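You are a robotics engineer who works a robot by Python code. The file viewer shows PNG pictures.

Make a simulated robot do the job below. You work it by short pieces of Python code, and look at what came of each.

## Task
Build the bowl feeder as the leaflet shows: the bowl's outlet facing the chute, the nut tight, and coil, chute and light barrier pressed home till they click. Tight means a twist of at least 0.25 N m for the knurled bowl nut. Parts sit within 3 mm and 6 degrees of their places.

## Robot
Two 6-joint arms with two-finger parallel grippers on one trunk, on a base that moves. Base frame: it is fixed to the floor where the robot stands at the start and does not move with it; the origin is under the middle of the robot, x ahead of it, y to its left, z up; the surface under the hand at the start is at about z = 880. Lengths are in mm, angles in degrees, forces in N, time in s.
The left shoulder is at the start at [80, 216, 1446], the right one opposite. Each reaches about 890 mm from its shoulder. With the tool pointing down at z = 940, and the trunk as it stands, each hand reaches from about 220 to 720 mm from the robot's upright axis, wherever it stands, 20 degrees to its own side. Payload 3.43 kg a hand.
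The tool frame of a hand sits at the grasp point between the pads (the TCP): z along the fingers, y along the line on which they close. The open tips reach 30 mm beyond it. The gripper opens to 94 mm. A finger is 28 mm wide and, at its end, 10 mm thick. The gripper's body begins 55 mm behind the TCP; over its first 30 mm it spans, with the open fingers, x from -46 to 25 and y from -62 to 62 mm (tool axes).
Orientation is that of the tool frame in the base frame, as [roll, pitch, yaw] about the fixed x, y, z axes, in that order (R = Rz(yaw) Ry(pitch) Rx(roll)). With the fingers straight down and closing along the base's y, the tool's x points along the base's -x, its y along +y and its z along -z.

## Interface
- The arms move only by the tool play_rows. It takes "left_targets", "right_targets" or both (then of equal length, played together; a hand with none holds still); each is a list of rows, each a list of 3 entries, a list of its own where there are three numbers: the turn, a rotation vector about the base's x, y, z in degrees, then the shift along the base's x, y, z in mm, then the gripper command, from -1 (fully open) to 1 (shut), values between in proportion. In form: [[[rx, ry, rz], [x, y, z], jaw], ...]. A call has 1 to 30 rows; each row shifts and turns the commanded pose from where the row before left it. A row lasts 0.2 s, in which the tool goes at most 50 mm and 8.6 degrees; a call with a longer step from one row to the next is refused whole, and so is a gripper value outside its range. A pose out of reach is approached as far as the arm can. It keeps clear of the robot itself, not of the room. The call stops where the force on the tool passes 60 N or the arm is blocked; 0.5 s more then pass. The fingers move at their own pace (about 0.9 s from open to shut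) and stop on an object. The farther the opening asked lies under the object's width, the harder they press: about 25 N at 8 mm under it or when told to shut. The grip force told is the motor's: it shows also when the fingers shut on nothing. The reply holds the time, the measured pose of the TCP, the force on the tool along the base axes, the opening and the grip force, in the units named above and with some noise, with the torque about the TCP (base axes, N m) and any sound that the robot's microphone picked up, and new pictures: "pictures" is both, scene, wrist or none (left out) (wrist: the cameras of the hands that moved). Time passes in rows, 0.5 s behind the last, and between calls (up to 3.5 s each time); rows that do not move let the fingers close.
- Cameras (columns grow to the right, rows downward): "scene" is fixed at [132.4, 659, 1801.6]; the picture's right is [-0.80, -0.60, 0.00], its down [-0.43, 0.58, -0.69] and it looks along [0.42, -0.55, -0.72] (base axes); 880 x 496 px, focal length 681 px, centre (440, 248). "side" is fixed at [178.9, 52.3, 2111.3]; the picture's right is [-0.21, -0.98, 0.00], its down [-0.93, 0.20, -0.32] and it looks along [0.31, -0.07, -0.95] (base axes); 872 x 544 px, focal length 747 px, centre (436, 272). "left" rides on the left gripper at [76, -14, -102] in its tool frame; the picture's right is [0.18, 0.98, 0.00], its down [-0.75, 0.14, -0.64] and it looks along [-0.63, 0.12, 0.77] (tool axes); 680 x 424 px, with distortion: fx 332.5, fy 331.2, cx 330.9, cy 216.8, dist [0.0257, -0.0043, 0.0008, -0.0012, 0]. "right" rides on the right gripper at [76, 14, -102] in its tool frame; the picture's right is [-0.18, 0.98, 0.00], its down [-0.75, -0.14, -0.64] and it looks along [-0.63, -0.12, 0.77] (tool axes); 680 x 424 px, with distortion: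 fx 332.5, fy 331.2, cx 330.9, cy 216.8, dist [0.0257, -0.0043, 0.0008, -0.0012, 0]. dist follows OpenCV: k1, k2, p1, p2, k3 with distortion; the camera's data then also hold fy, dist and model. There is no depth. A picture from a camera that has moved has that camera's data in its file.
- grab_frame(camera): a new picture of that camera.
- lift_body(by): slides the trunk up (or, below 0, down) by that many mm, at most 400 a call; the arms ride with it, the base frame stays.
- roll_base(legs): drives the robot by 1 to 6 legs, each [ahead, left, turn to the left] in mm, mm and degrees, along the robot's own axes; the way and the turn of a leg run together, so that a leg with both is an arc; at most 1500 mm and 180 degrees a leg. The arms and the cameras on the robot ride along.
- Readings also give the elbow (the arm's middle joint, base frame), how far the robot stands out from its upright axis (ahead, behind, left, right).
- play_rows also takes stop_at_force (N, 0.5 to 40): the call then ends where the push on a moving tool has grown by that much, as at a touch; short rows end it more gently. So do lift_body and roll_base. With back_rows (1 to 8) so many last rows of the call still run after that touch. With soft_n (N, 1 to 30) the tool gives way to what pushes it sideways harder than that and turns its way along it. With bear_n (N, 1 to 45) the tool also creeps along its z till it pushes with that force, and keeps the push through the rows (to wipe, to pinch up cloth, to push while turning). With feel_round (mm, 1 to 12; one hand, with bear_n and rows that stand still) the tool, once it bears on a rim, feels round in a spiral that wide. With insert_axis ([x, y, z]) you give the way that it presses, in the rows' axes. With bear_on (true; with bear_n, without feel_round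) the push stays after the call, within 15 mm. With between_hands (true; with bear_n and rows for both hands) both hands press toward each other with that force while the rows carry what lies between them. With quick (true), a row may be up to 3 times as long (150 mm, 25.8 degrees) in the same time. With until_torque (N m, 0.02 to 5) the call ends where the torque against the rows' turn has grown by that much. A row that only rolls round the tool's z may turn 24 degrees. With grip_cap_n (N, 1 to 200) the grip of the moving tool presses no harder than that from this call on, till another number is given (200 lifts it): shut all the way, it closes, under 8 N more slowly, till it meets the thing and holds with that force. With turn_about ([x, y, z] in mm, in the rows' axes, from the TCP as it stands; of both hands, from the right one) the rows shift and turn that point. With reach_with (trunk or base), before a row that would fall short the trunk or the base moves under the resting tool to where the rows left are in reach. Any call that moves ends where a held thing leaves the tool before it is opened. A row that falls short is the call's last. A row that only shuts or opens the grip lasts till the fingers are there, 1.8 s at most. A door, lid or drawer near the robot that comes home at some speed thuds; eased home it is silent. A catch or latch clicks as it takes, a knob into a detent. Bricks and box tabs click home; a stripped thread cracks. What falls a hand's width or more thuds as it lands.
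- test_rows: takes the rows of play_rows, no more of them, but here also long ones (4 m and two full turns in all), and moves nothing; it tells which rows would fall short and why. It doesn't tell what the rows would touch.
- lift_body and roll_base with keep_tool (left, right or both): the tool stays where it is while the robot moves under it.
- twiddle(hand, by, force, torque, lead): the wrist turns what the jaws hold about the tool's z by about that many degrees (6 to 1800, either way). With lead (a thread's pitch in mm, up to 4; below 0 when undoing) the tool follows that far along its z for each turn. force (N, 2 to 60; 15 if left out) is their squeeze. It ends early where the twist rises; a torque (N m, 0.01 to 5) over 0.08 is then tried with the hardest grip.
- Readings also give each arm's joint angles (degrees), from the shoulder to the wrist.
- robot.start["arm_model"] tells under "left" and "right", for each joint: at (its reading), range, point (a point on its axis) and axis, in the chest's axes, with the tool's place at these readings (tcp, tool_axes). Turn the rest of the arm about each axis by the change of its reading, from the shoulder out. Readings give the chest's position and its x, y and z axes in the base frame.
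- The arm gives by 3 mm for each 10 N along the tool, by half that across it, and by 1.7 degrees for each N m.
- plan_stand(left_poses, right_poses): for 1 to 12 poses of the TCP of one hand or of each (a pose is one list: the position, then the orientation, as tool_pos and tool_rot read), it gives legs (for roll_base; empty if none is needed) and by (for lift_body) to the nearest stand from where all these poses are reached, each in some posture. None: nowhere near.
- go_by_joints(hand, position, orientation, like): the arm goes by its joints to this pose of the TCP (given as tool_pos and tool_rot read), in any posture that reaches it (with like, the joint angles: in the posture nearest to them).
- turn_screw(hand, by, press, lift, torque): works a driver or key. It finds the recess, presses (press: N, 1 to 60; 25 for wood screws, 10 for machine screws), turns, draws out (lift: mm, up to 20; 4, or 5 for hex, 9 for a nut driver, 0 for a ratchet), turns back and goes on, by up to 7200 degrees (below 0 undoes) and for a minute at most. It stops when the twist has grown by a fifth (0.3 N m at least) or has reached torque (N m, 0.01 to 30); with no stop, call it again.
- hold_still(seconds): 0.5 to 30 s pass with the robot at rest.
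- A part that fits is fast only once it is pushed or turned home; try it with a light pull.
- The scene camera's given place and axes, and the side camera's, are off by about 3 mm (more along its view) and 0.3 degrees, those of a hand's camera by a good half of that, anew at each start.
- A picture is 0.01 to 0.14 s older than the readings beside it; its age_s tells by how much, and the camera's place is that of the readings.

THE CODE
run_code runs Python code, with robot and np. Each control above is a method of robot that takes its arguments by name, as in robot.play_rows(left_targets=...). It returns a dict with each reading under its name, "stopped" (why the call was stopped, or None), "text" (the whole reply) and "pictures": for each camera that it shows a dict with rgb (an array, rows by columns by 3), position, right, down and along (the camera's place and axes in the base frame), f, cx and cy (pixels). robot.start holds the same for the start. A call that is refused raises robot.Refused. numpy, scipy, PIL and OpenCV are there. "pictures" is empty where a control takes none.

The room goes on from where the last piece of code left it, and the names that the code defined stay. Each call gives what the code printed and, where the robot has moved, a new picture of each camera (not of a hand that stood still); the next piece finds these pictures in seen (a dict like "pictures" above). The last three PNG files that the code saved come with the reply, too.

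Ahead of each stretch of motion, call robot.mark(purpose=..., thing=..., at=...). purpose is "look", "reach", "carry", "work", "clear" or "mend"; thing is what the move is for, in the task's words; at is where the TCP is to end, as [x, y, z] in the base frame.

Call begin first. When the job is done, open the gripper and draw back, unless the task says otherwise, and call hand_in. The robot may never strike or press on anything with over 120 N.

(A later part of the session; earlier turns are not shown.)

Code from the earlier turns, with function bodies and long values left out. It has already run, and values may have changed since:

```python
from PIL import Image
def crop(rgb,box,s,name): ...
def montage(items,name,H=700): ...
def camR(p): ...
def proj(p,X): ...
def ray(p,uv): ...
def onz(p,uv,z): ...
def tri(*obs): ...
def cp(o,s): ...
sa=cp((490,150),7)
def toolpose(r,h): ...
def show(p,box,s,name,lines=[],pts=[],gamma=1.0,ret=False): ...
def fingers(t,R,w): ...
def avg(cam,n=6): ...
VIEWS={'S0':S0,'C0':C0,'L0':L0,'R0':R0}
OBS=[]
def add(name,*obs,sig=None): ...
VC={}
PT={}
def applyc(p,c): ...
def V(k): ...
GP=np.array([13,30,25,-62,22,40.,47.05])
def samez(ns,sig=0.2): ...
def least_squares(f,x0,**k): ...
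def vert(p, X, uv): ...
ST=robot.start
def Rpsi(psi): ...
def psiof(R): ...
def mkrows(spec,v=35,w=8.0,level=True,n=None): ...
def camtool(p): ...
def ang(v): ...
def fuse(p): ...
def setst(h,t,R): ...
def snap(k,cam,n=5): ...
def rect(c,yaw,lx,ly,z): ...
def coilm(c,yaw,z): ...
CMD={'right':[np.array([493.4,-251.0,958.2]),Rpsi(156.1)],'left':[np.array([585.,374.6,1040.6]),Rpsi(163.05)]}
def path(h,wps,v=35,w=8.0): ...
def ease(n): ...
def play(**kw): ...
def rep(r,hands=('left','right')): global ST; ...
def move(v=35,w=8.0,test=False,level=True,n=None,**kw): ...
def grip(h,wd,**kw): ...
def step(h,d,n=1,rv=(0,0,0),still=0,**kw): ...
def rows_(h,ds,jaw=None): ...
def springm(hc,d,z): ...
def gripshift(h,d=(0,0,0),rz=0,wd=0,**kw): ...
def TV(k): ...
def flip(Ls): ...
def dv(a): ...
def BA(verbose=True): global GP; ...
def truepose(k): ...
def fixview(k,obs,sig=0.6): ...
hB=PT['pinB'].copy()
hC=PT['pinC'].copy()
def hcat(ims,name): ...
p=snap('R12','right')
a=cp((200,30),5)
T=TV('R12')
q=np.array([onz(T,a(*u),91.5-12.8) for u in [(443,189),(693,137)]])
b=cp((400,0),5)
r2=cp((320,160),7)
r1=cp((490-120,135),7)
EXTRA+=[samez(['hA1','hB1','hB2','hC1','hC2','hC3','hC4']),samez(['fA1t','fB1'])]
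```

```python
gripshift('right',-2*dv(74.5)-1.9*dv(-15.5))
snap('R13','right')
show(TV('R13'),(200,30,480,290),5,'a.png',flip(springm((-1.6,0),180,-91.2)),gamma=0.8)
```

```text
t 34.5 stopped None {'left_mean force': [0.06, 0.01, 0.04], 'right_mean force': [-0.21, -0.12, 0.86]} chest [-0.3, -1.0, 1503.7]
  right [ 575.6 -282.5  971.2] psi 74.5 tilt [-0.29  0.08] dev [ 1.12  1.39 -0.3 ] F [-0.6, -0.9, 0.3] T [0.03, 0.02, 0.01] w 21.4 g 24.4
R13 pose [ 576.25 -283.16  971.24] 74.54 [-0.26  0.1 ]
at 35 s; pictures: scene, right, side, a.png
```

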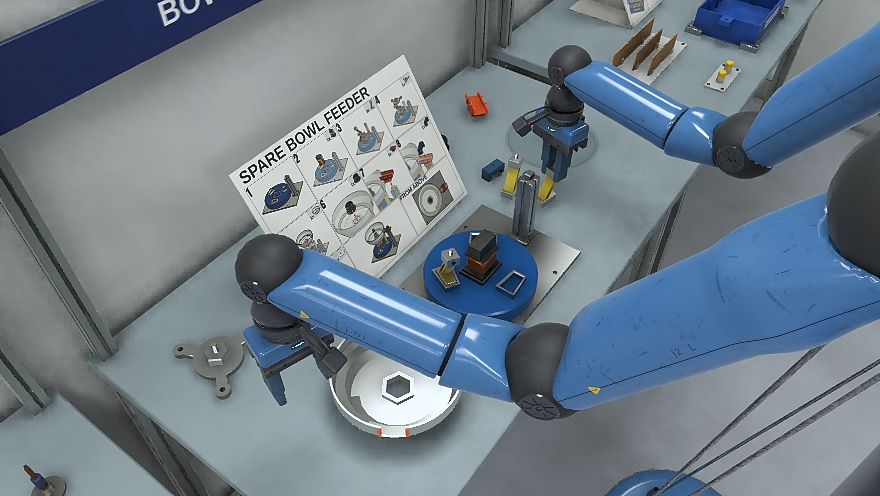

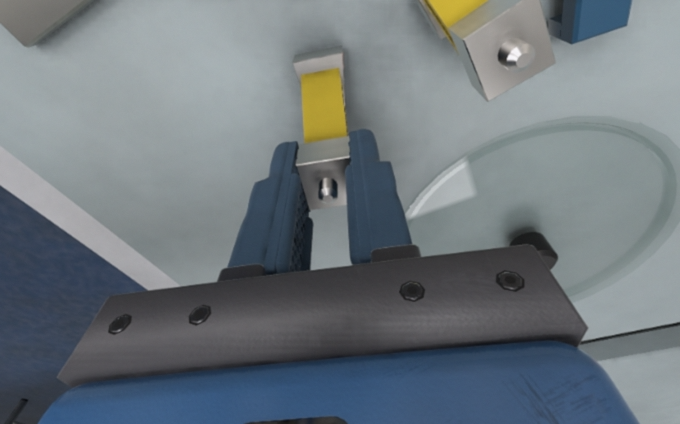

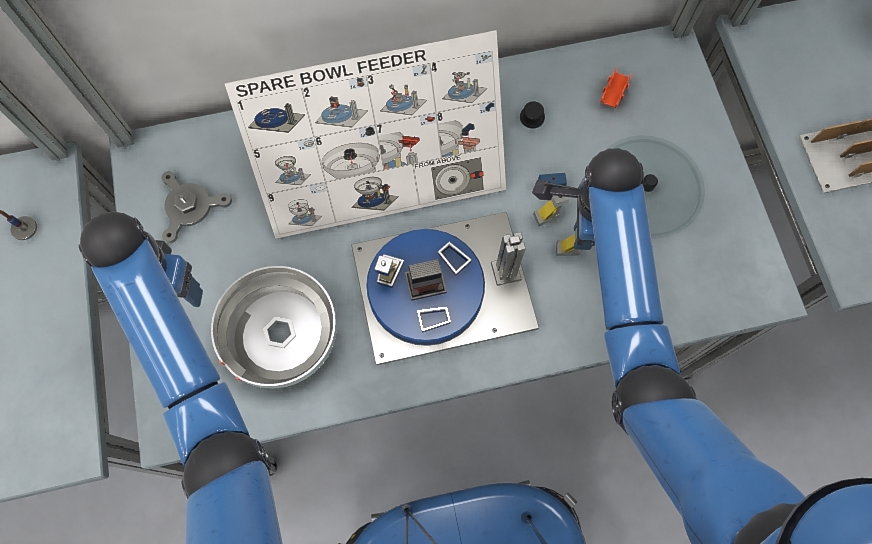

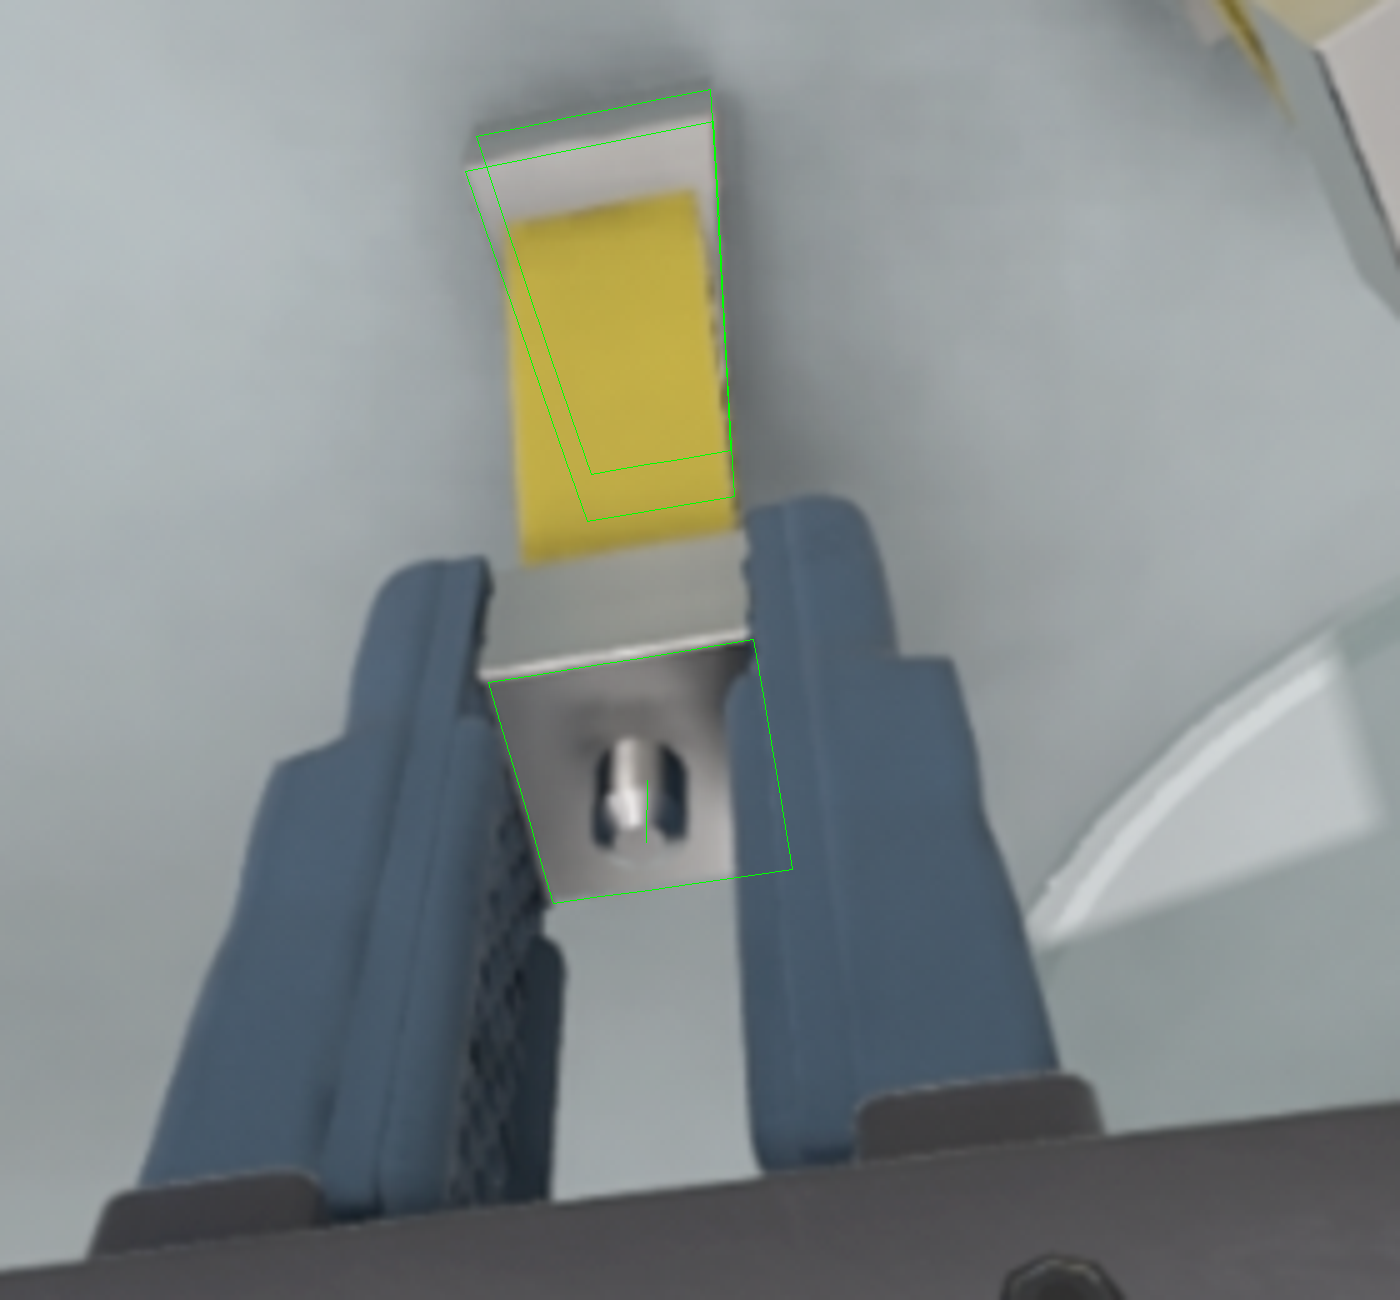

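```python
def move(v=35,w=8.0,test=False,level=True,n=None,still=0,**kw):
    spec={h:kw.pop(h) for h in ('left','right') if h in kw}
    rows=mkrows(spec,v,w,level,n)
    for k in rows: rows[k]+= [[[0,0,0],[0,0,0],rows[k][-1][2]]]*still
    n=len(next(iter(rows.values())))
    if test:
        print(n,robot.test_rows(**{k:r[:30] for k,r in rows.items()})['text']); return
    for i in range(0,n,30):
        r=play(**{k:x[i:i+30] for k,x in rows.items()},**kw)
        if r['stopped']: break
    return rep(r,spec)
CMD['right'][0]+=[1.0,0.4,0]
KC={i:np.mean([PT['k%d'%i+x] for x in 'abcd'],0) for i in(1,2,3)}; FC=np.mean(list(KC.values()),0)
tg=KC[1]+(13.85-1.2)*dv(271)+[0.3-0.5,-0.8,0]; print(tg)
robot.mark(purpose='carry',thing='second leaf spring',at=[tg[0],tg[1],1011])
move(right=[((572,-284,1000),75),((525,-255,1030),80),((496,-150,1040),87),((tg[0],-60,1036),90),((tg[0],tg[1],1025.5),91)],v=32,still=1)
p=snap('R14','right')
show(p,(200,0,600,260),4,'a.png',pts=list(PT.values()),gamma=0.8)
```

```text
[494.12 -25.44 929.66]
t 37.5 stopped None {} chest [-0.1, -1.0, 1503.7]
  right [ 493.5  -24.8 1023.8] psi 90.9 tilt [0.2 0.1] dev [-0.62  0.64 -1.7 ] F [-0.8, 0.6, -0.9] T [0.01, 0.0, -0.01] w 21.4 g 25.0
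R14 pose [ 493.82  -24.93 1024.3 ] 90.93 [0.18 0.15]
at 38 s; pictures: scene, right, side, a.png
```

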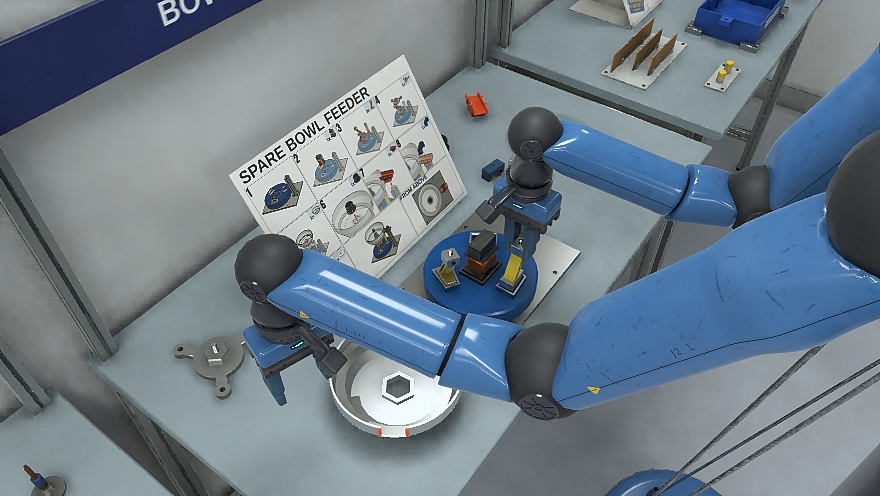

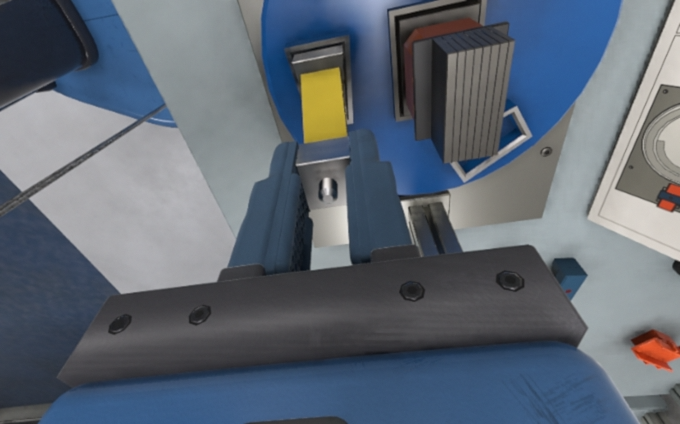

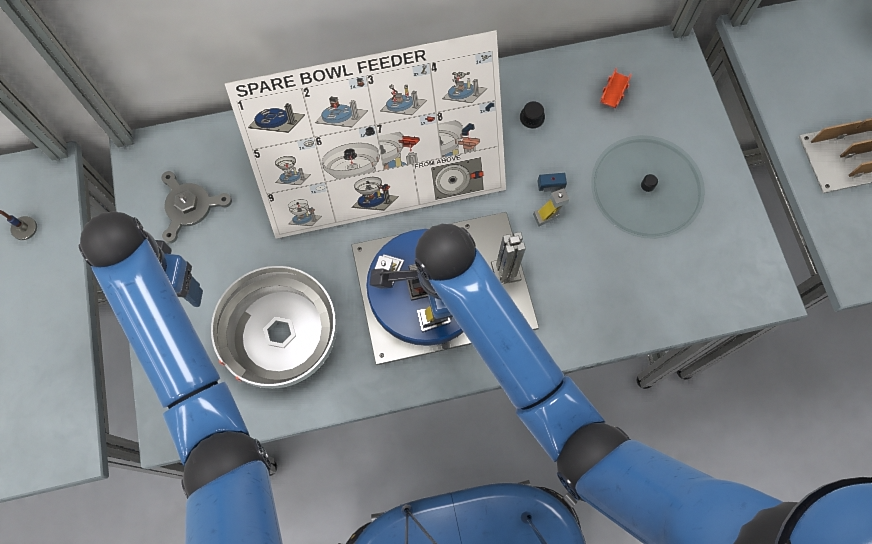

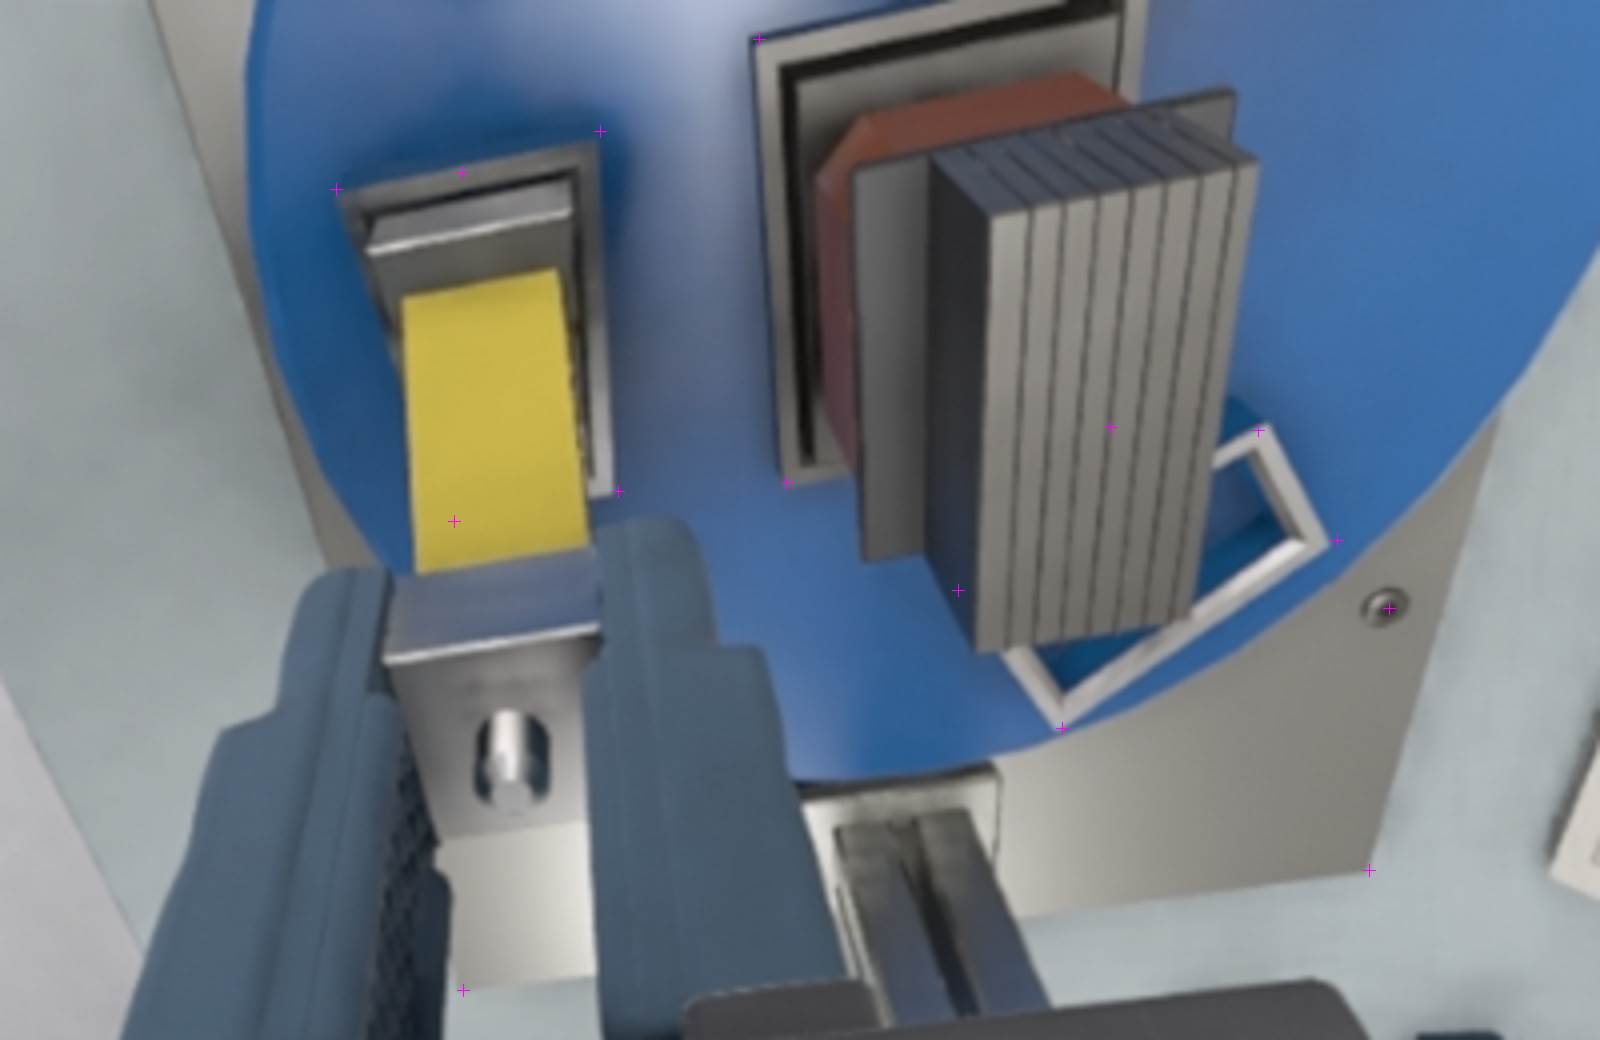

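```python
a=cp((200,0),4)
for n_,u in dict(k1c=(336,192),k1b=(596,138),k1a=(614,494),cs3=(753,43),cs0=(784,486),k2c=(1264,423),k2d=(1331,543),k2a=(1059,729),scr=(1384,607),plate1=(1368,871)).items(): add(n_,('R14',a(*u)))
OBS[:]=[o for o in OBS if (o[0],o[1])!=('k2c','S0')]
BA(); p=V('R14'); t,R=truepose('R14'); print(t,psiof(R),CMD['right'][0],VC['R14'])
zk=PT['k1b'][2]
f0,f1=onz(p,a(366,251),t[2]-91.3+12.8),onz(p,a(572,212),t[2]-91.3+12.8); s0,s1_=onz(p,a(336,192),zk),onz(p,a(596,138),zk)
d=(s0+s1_)/2+4.6*dv(271)-(f0+f1)/2; print(d,np.linalg.norm(f1-f0),ang(f1-f0),ang(s1_-s0),zk,np.linalg.norm(PT['k1a']-PT['k1b']))
show(p,(270,20,370,130),10,'a.png',gamma=0.8)
im=Image.fromarray(VIEWS['R14']['rgb']).crop((580,50,680,260)).rotate(90,expand=True).resize((1470,700),Image.BICUBIC); im.save('b.png')
show(p,(540,245,680,385),8,'c.png',gamma=0.8)
```

```text
{'side': array([ 1.23, -0.44, -0.83, -0.01, -0.03, -0.08]), 'scene': array([-0.57,  2.14,  2.06, -0.14, -0.29, -0.03]), 'left': array([-0.76, -1.42, -2.15,  0.01, -0.01,  0.05]), 'right': array([ 1.97, -1.27, -1.04, -0.01, -0.15, -0.11])} cost 82.17903787640554
  res k2c L0 [1.41 1.67]
  res k2c R14 [-1.54  1.63]
[ 494.02  -24.71 1024.37] 90.87163183935677 [ 494.12  -25.44 1025.5 ] [ 0.17 -0.13 -0.21  0.   -0.01  0.07]
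[ -0.08  -0.44 -16.14] 26.502008107604805 0.2514672600396987 0.8701340693611207 929.7382522319177 49.841265470510976
at 38 s; pictures: a.png, b.png, c.png
```

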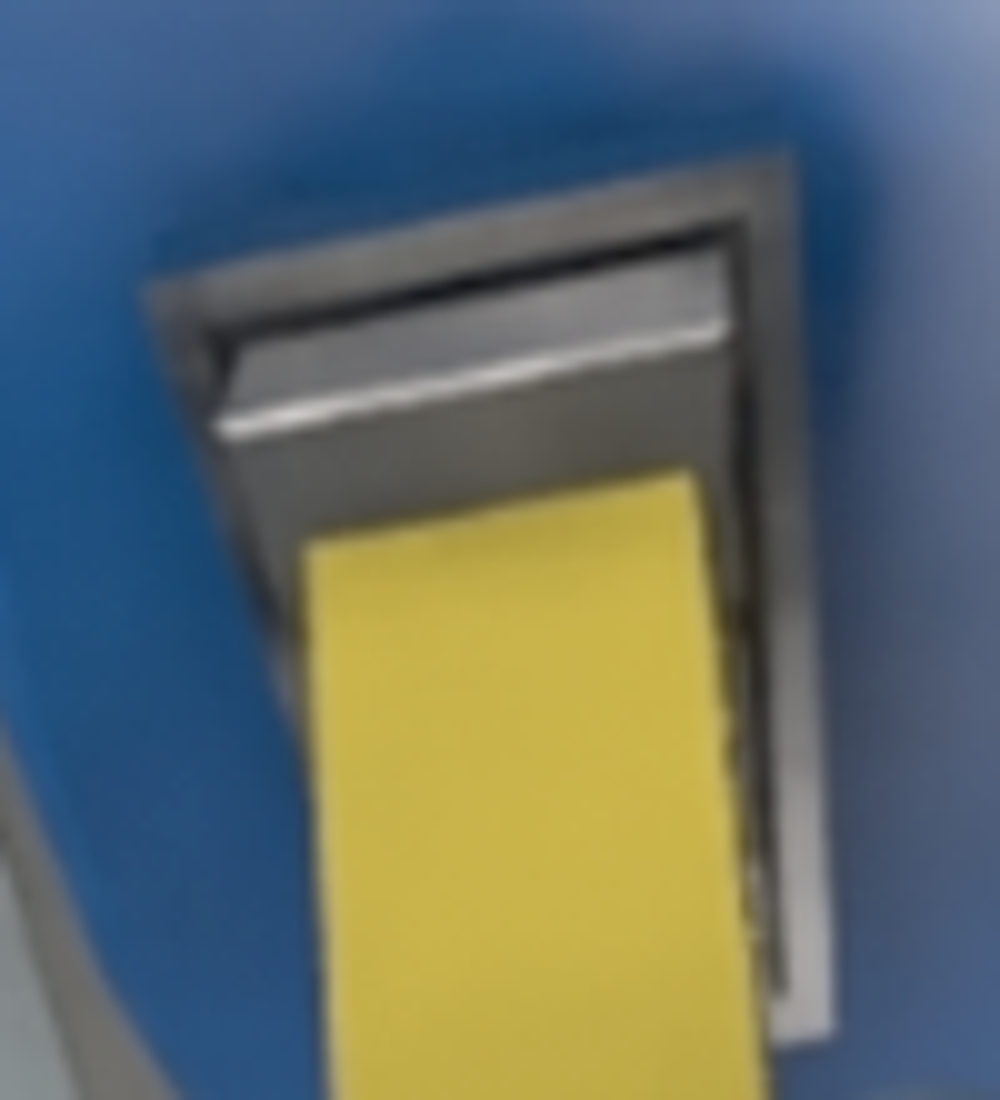

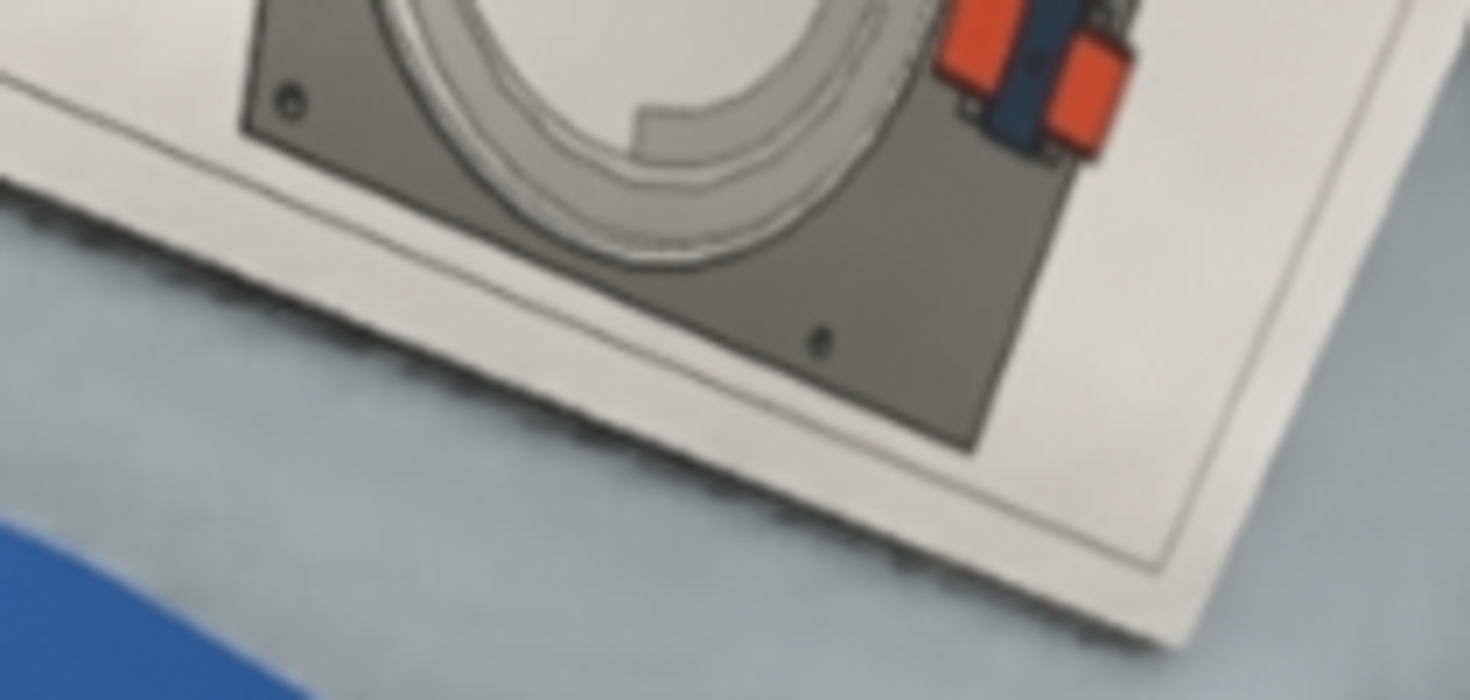

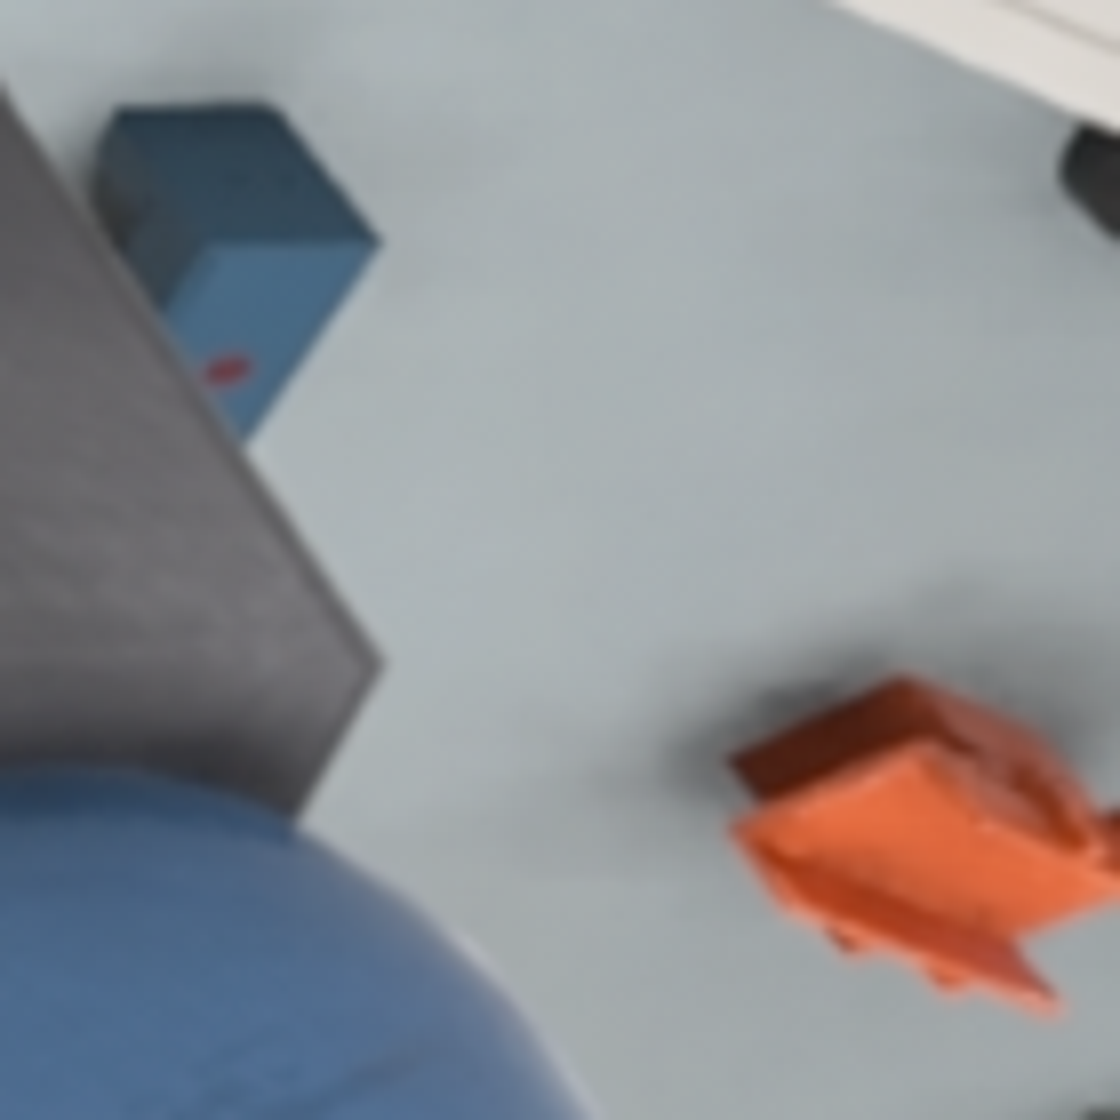

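```python
OBS[:]=[o for o in OBS if (o[0],o[1])!=('k2c','L0')]
c0=CMD['right'][0].copy()
r=rep(play(**rows_('right',[(0,0,-1.5,0.2)]+[(0,0,-2.5)]*8),stop_at_force=10),['right'])
p=snap('R15','right')
show(p,(200,0,600,260),4,'a.png',springm(KC[1]+13.85*dv(271),271,919.7)[1:],pts=list(PT.values()),gamma=0.8)
```

```text
t 40.0 stopped stopped in row 9 (right hand): the force on the tool changed by as much as was asked; the commanded pose now lies on the row's line, as far along as the tool got {'stopped in row 9 (right hand)': "the force on the tool changed by as much as was asked; the commanded pose now lies on the row's line, as far along as the tool got"} chest [-0.1, -0.9, 1503.6]
  right [ 494.4  -26.4 1012. ] psi 91.0 tilt [0.1 0.1] dev [0. 0. 0.] F [-1.2, -0.4, 0.3] T [-0.01, 0.07, 0.01] w 21.4 g 24.8
R15 pose [ 494.66  -25.65 1011.78] 90.97 [0.1  0.14]
at 40 s; pictures: scene, right, side, a.png
```

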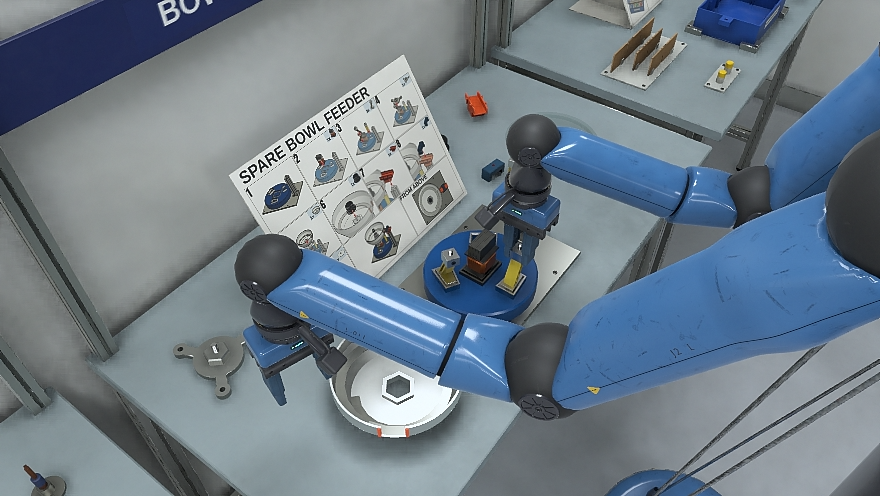

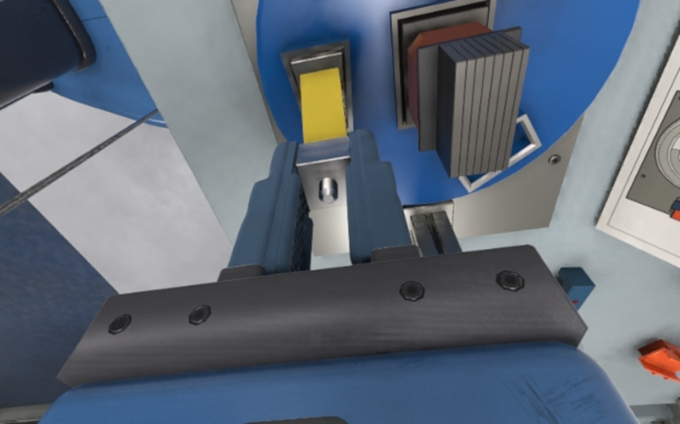

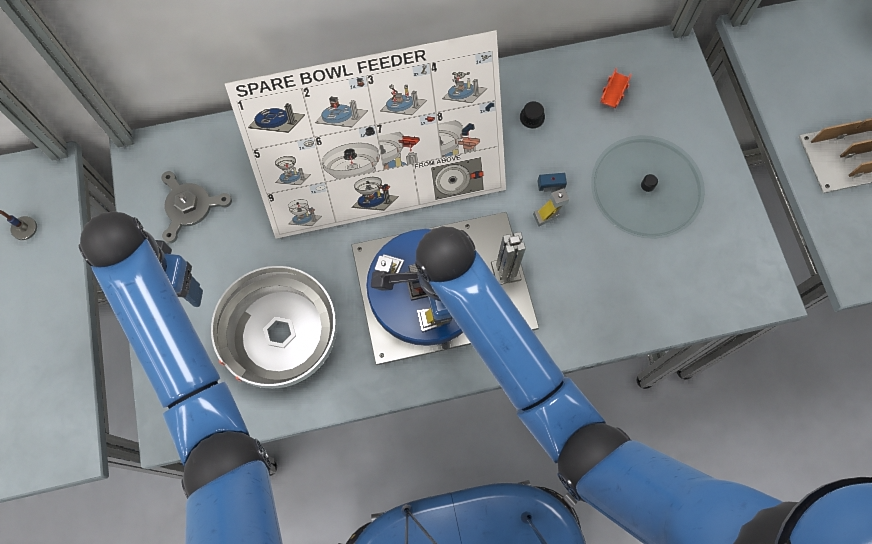

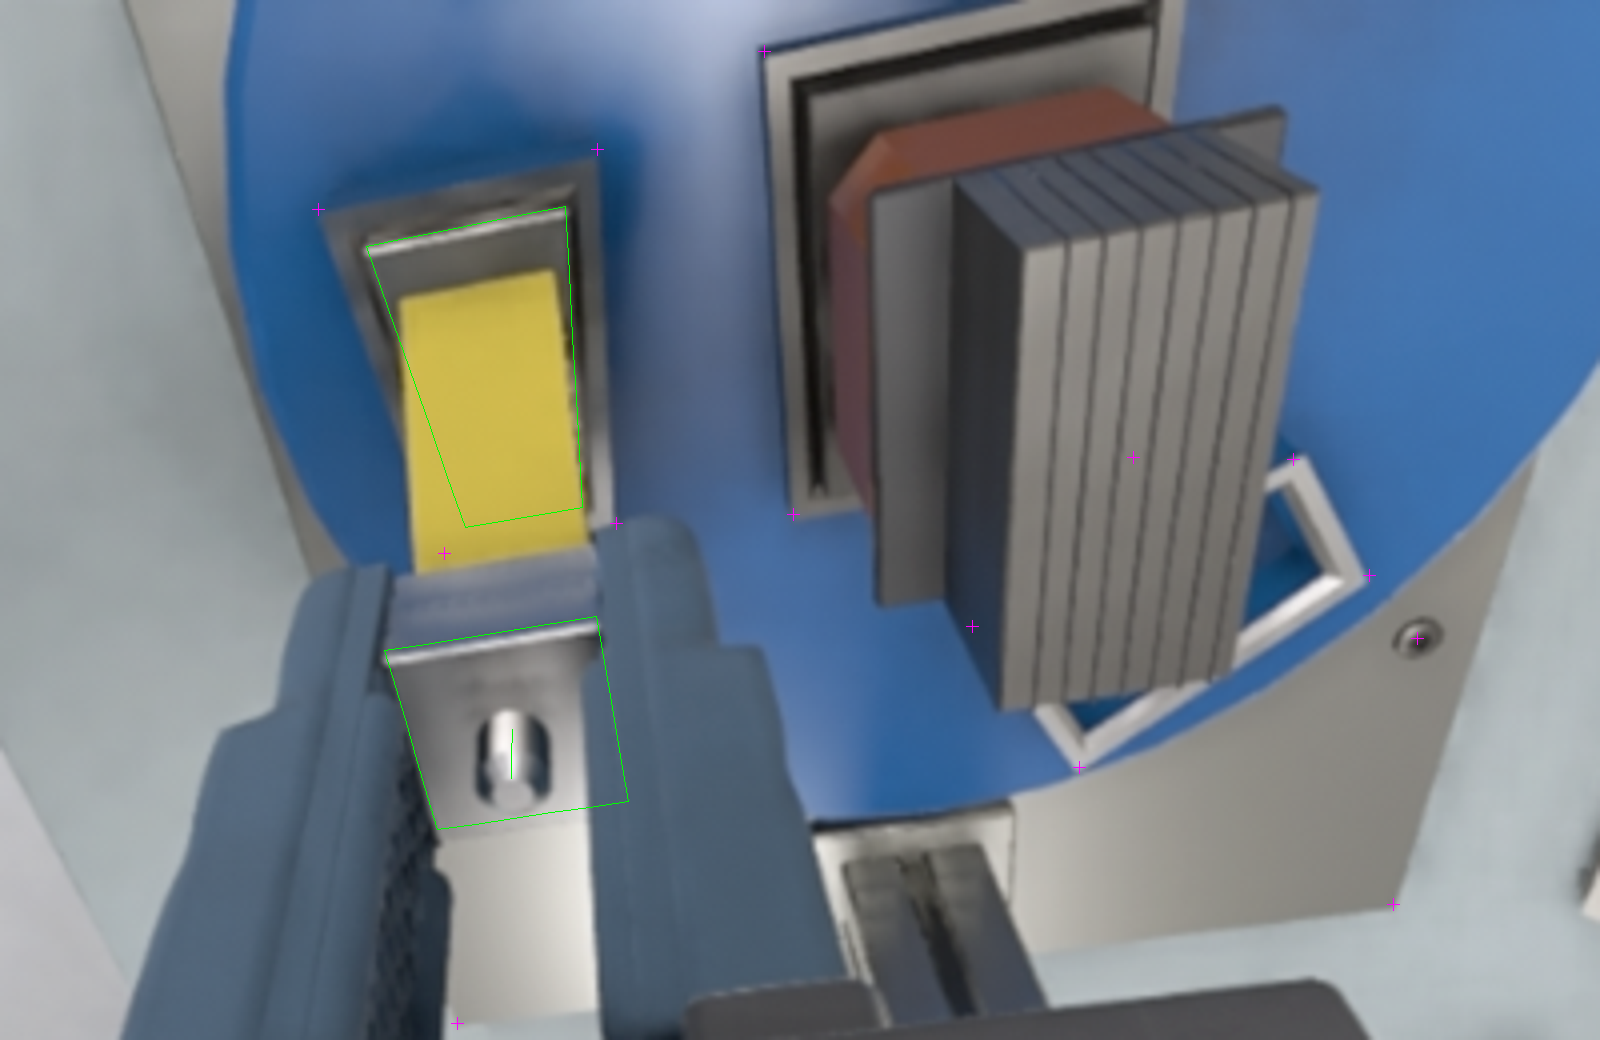

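```python
b=cp((400,0),5); p=V(VIEWS['R12']); q=np.array([onz(p,b(*u),957.5) for u in [(275,238),(402,544),(736,355),(638,3)]]); hC=q.mean(0); dC=ang(q[1]+q[2]-q[0]-q[3])%360; print(hC,dC,ang(q[2]+q[3]-q[0]-q[1]),PT['pinC'])
CMD['right']=[np.array([494.3,-25.6,1011.6]),Rpsi(91.0)]
robot.mark(purpose='clear',thing='second leaf spring',at=[494,-26,1050])
grip('right',38)
robot.mark(purpose='reach',thing='third leaf spring',at=[hC[0],hC[1],971.5])
move(right=[((496,-26,1046),91,40),((560,-66,1076),93,44),((630,-170,1070),97,44),((hC[0]-1,hC[1]+8,1025),100,44),((hC[0],hC[1],998),dC-180,44),((hC[0],hC[1],971.5),dC-180,44)],v=35)
p=snap('R16','right')
show(TV('R16'),(200,30,480,290),5,'a.png',flip(springm((0,0),180,-91.2)),gamma=0.8)
```

```text
[ 650.16 -263.85  957.5 ] 278.9442230925771 8.615935653386892 [ 650.76 -262.5   967.24]
t 40.8 stopped None {'left_mean force': [0.07, -0.24, 0.33], 'right_mean force': [-0.58, 0.31, 0.59]} chest [-0.9, 0.2, 1503.0]
  right [ 494.3  -26.9 1011.4] psi 90.9 tilt [0.1 0.1] dev [ 0.  -1.3 -0.2] F [1.5, -0.4, -0.2] T [0.01, -0.02, -0.01] w 37.7 g 0.1
t 44.0 stopped None {} chest [-1.0, 0.3, 1503.1]
  right [ 649.3 -265.2  971.3] psi 99.2 tilt [-0.1  -0.02] dev [-0.86 -1.35 -0.2 ] F [0.5, 0.3, -1.1] T [-0.01, -0.02, -0.01] w 42.8 g 0.0
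R16 pose [ 649.81 -265.14  971.61] 99.19 [-0.14  0.02]
at 44 s; pictures: scene, right, side, a.png
```

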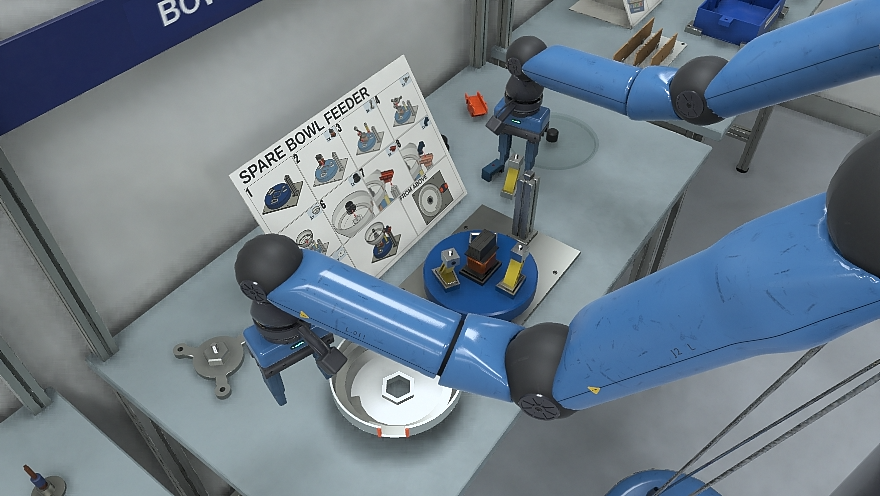

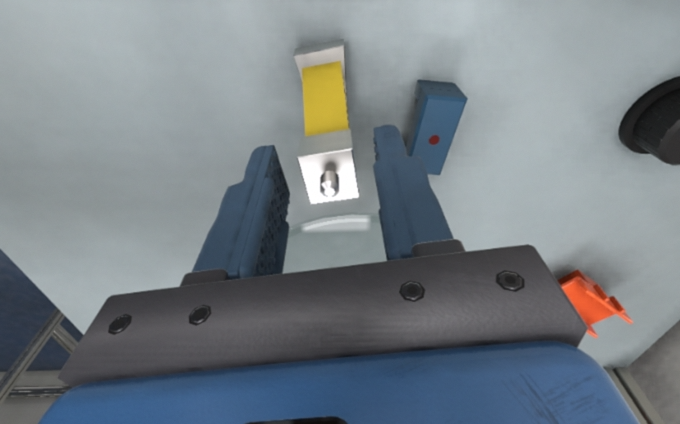

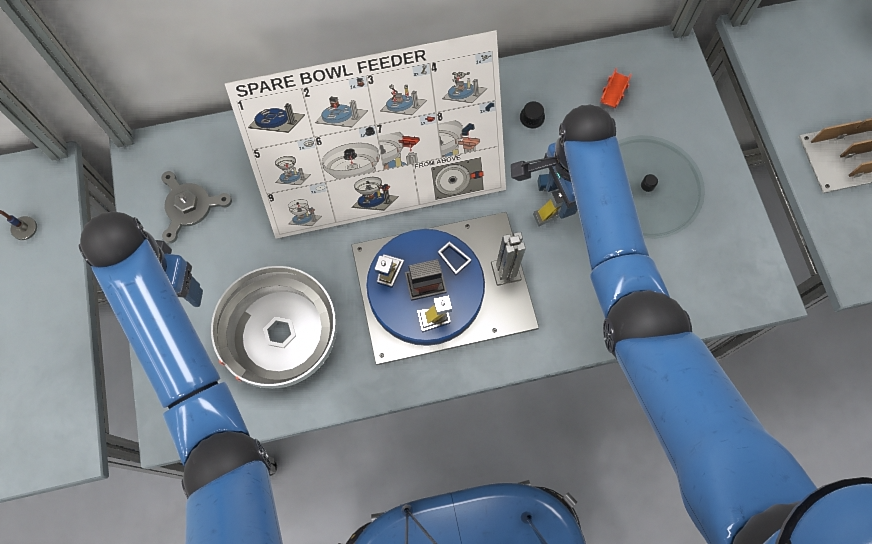

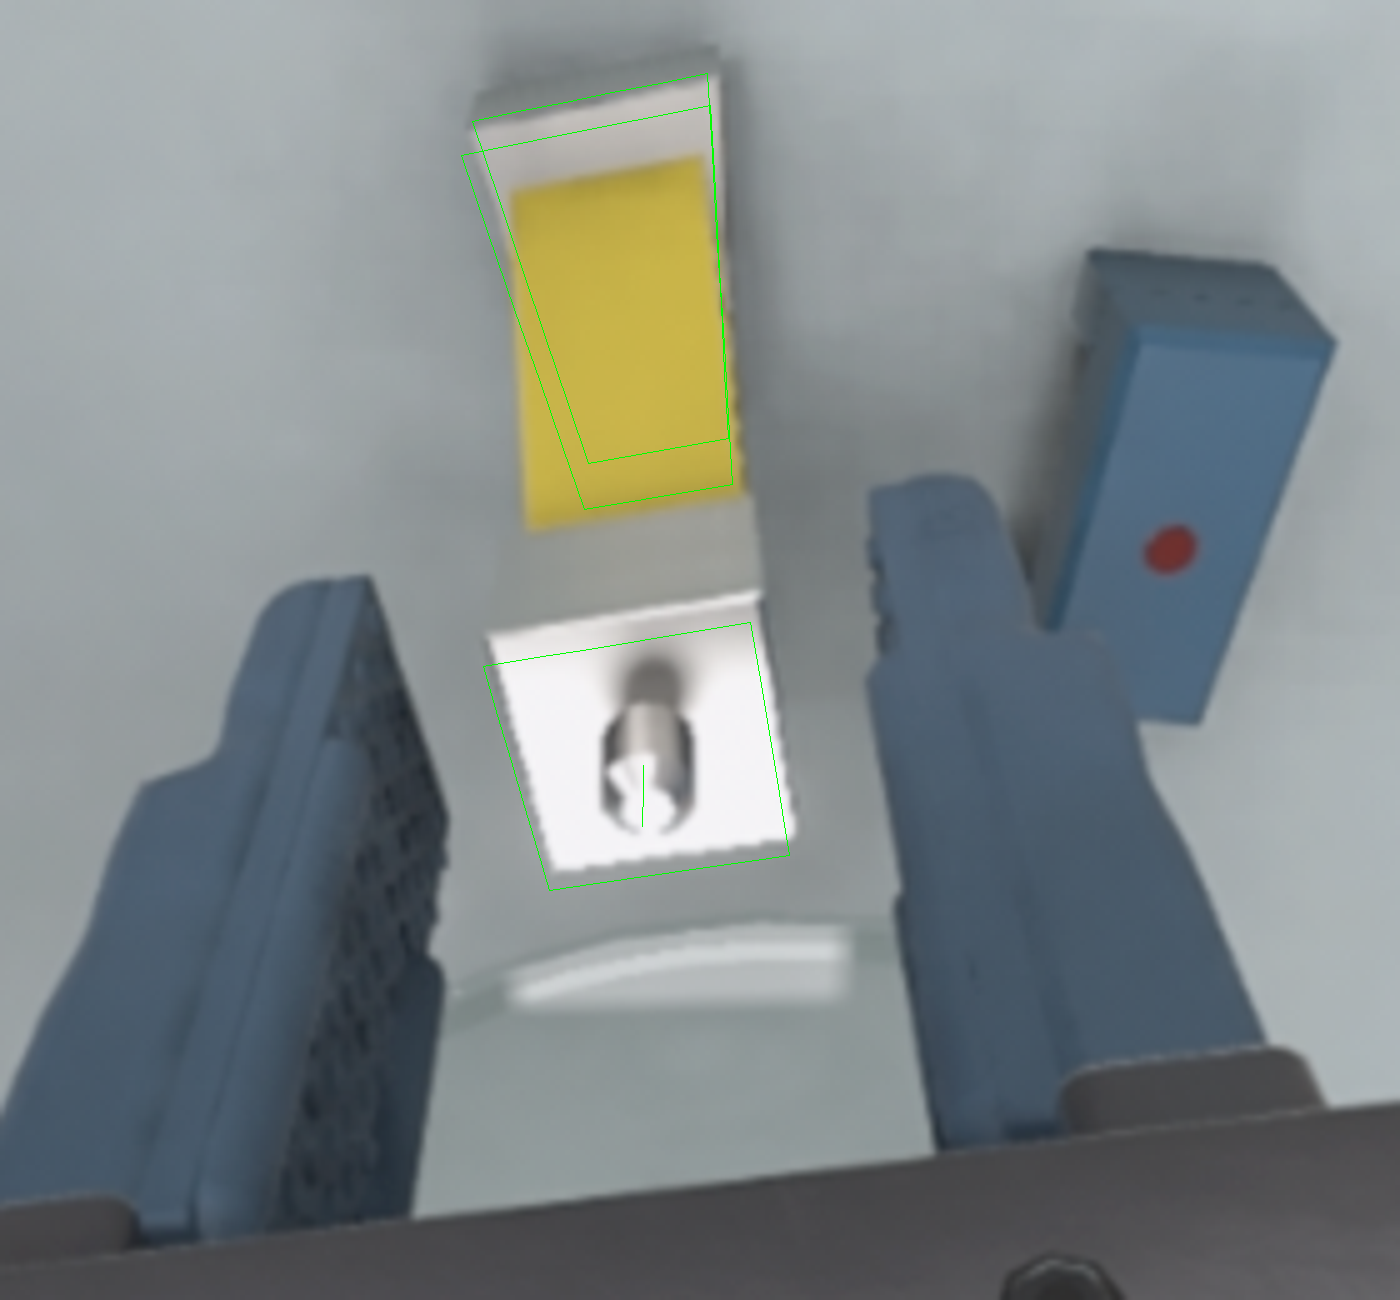

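```python
grip('right',0)
assert 20<ST['right_width']<23
snap('R17','right')
BA(False); KC={i:np.mean([PT['k%d'%i+x] for x in 'abcd'],0) for i in(1,2,3)}; FC=np.mean(list(KC.values()),0); print(KC,FC)
CMD['right'][0]+=[-0.3,-1,0]
tg=KC[2]+(13.85+2.6)*dv(31); print(tg)
robot.mark(purpose='carry',thing='third leaf spring',at=[tg[0],tg[1],1011])
move(right=[((650,-260,1000),104),((648,-180,1034),155),((630,-95,1038),200),((tg[0],tg[1],1026),210.9)],v=32,still=1)
p=snap('R18','right')
show(p,(200,0,600,260),4,'a.png',pts=list(PT.values()),gamma=0.8)
show(TV('R18'),(200,30,480,290),5,'b.png',flip(springm((2.6,0),180,-91.2)),gamma=0.8)
```

```text
t 45.8 stopped None {'left_mean force': [0.08, 0.18, 0.04], 'right_mean force': [-0.08, 0.02, -0.1]} chest [-0.7, 0.2, 1503.1]
  right [ 649.  -265.   971.8] psi 99.2 tilt [-0.1  -0.02] dev [-1.16 -1.15  0.3 ] F [0.5, -0.7, 0.5] T [-0.05, 0.04, 0.01] w 21.6 g 25.1
R17 pose [ 649.51 -264.93  972.14] 99.19 [-0.14  0.  ]
{1: array([493.96, -11.96, 929.71]), 2: array([590.77, -65.89, 929.76]), 3: array([589.05,  45.42, 929.76])} [557.93 -10.81 929.74]
[604.87 -57.41 929.76]
t 49.8 stopped None {} chest [-0.6, 0.2, 1503.1]
  right [ 604.7  -56.3 1024.9] psi 211.0 tilt [-0.22 -0.02] dev [-0.18  1.11 -1.1 ] F [1.2, 0.1, -1.5] T [0.03, -0.02, 0.0] w 21.6 g 25.1
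R18 pose [ 604.36  -56.29 1024.92] 211.03 [-0.19  0.03]
at 50 s; pictures: scene, right, side, a.png, b.png
```

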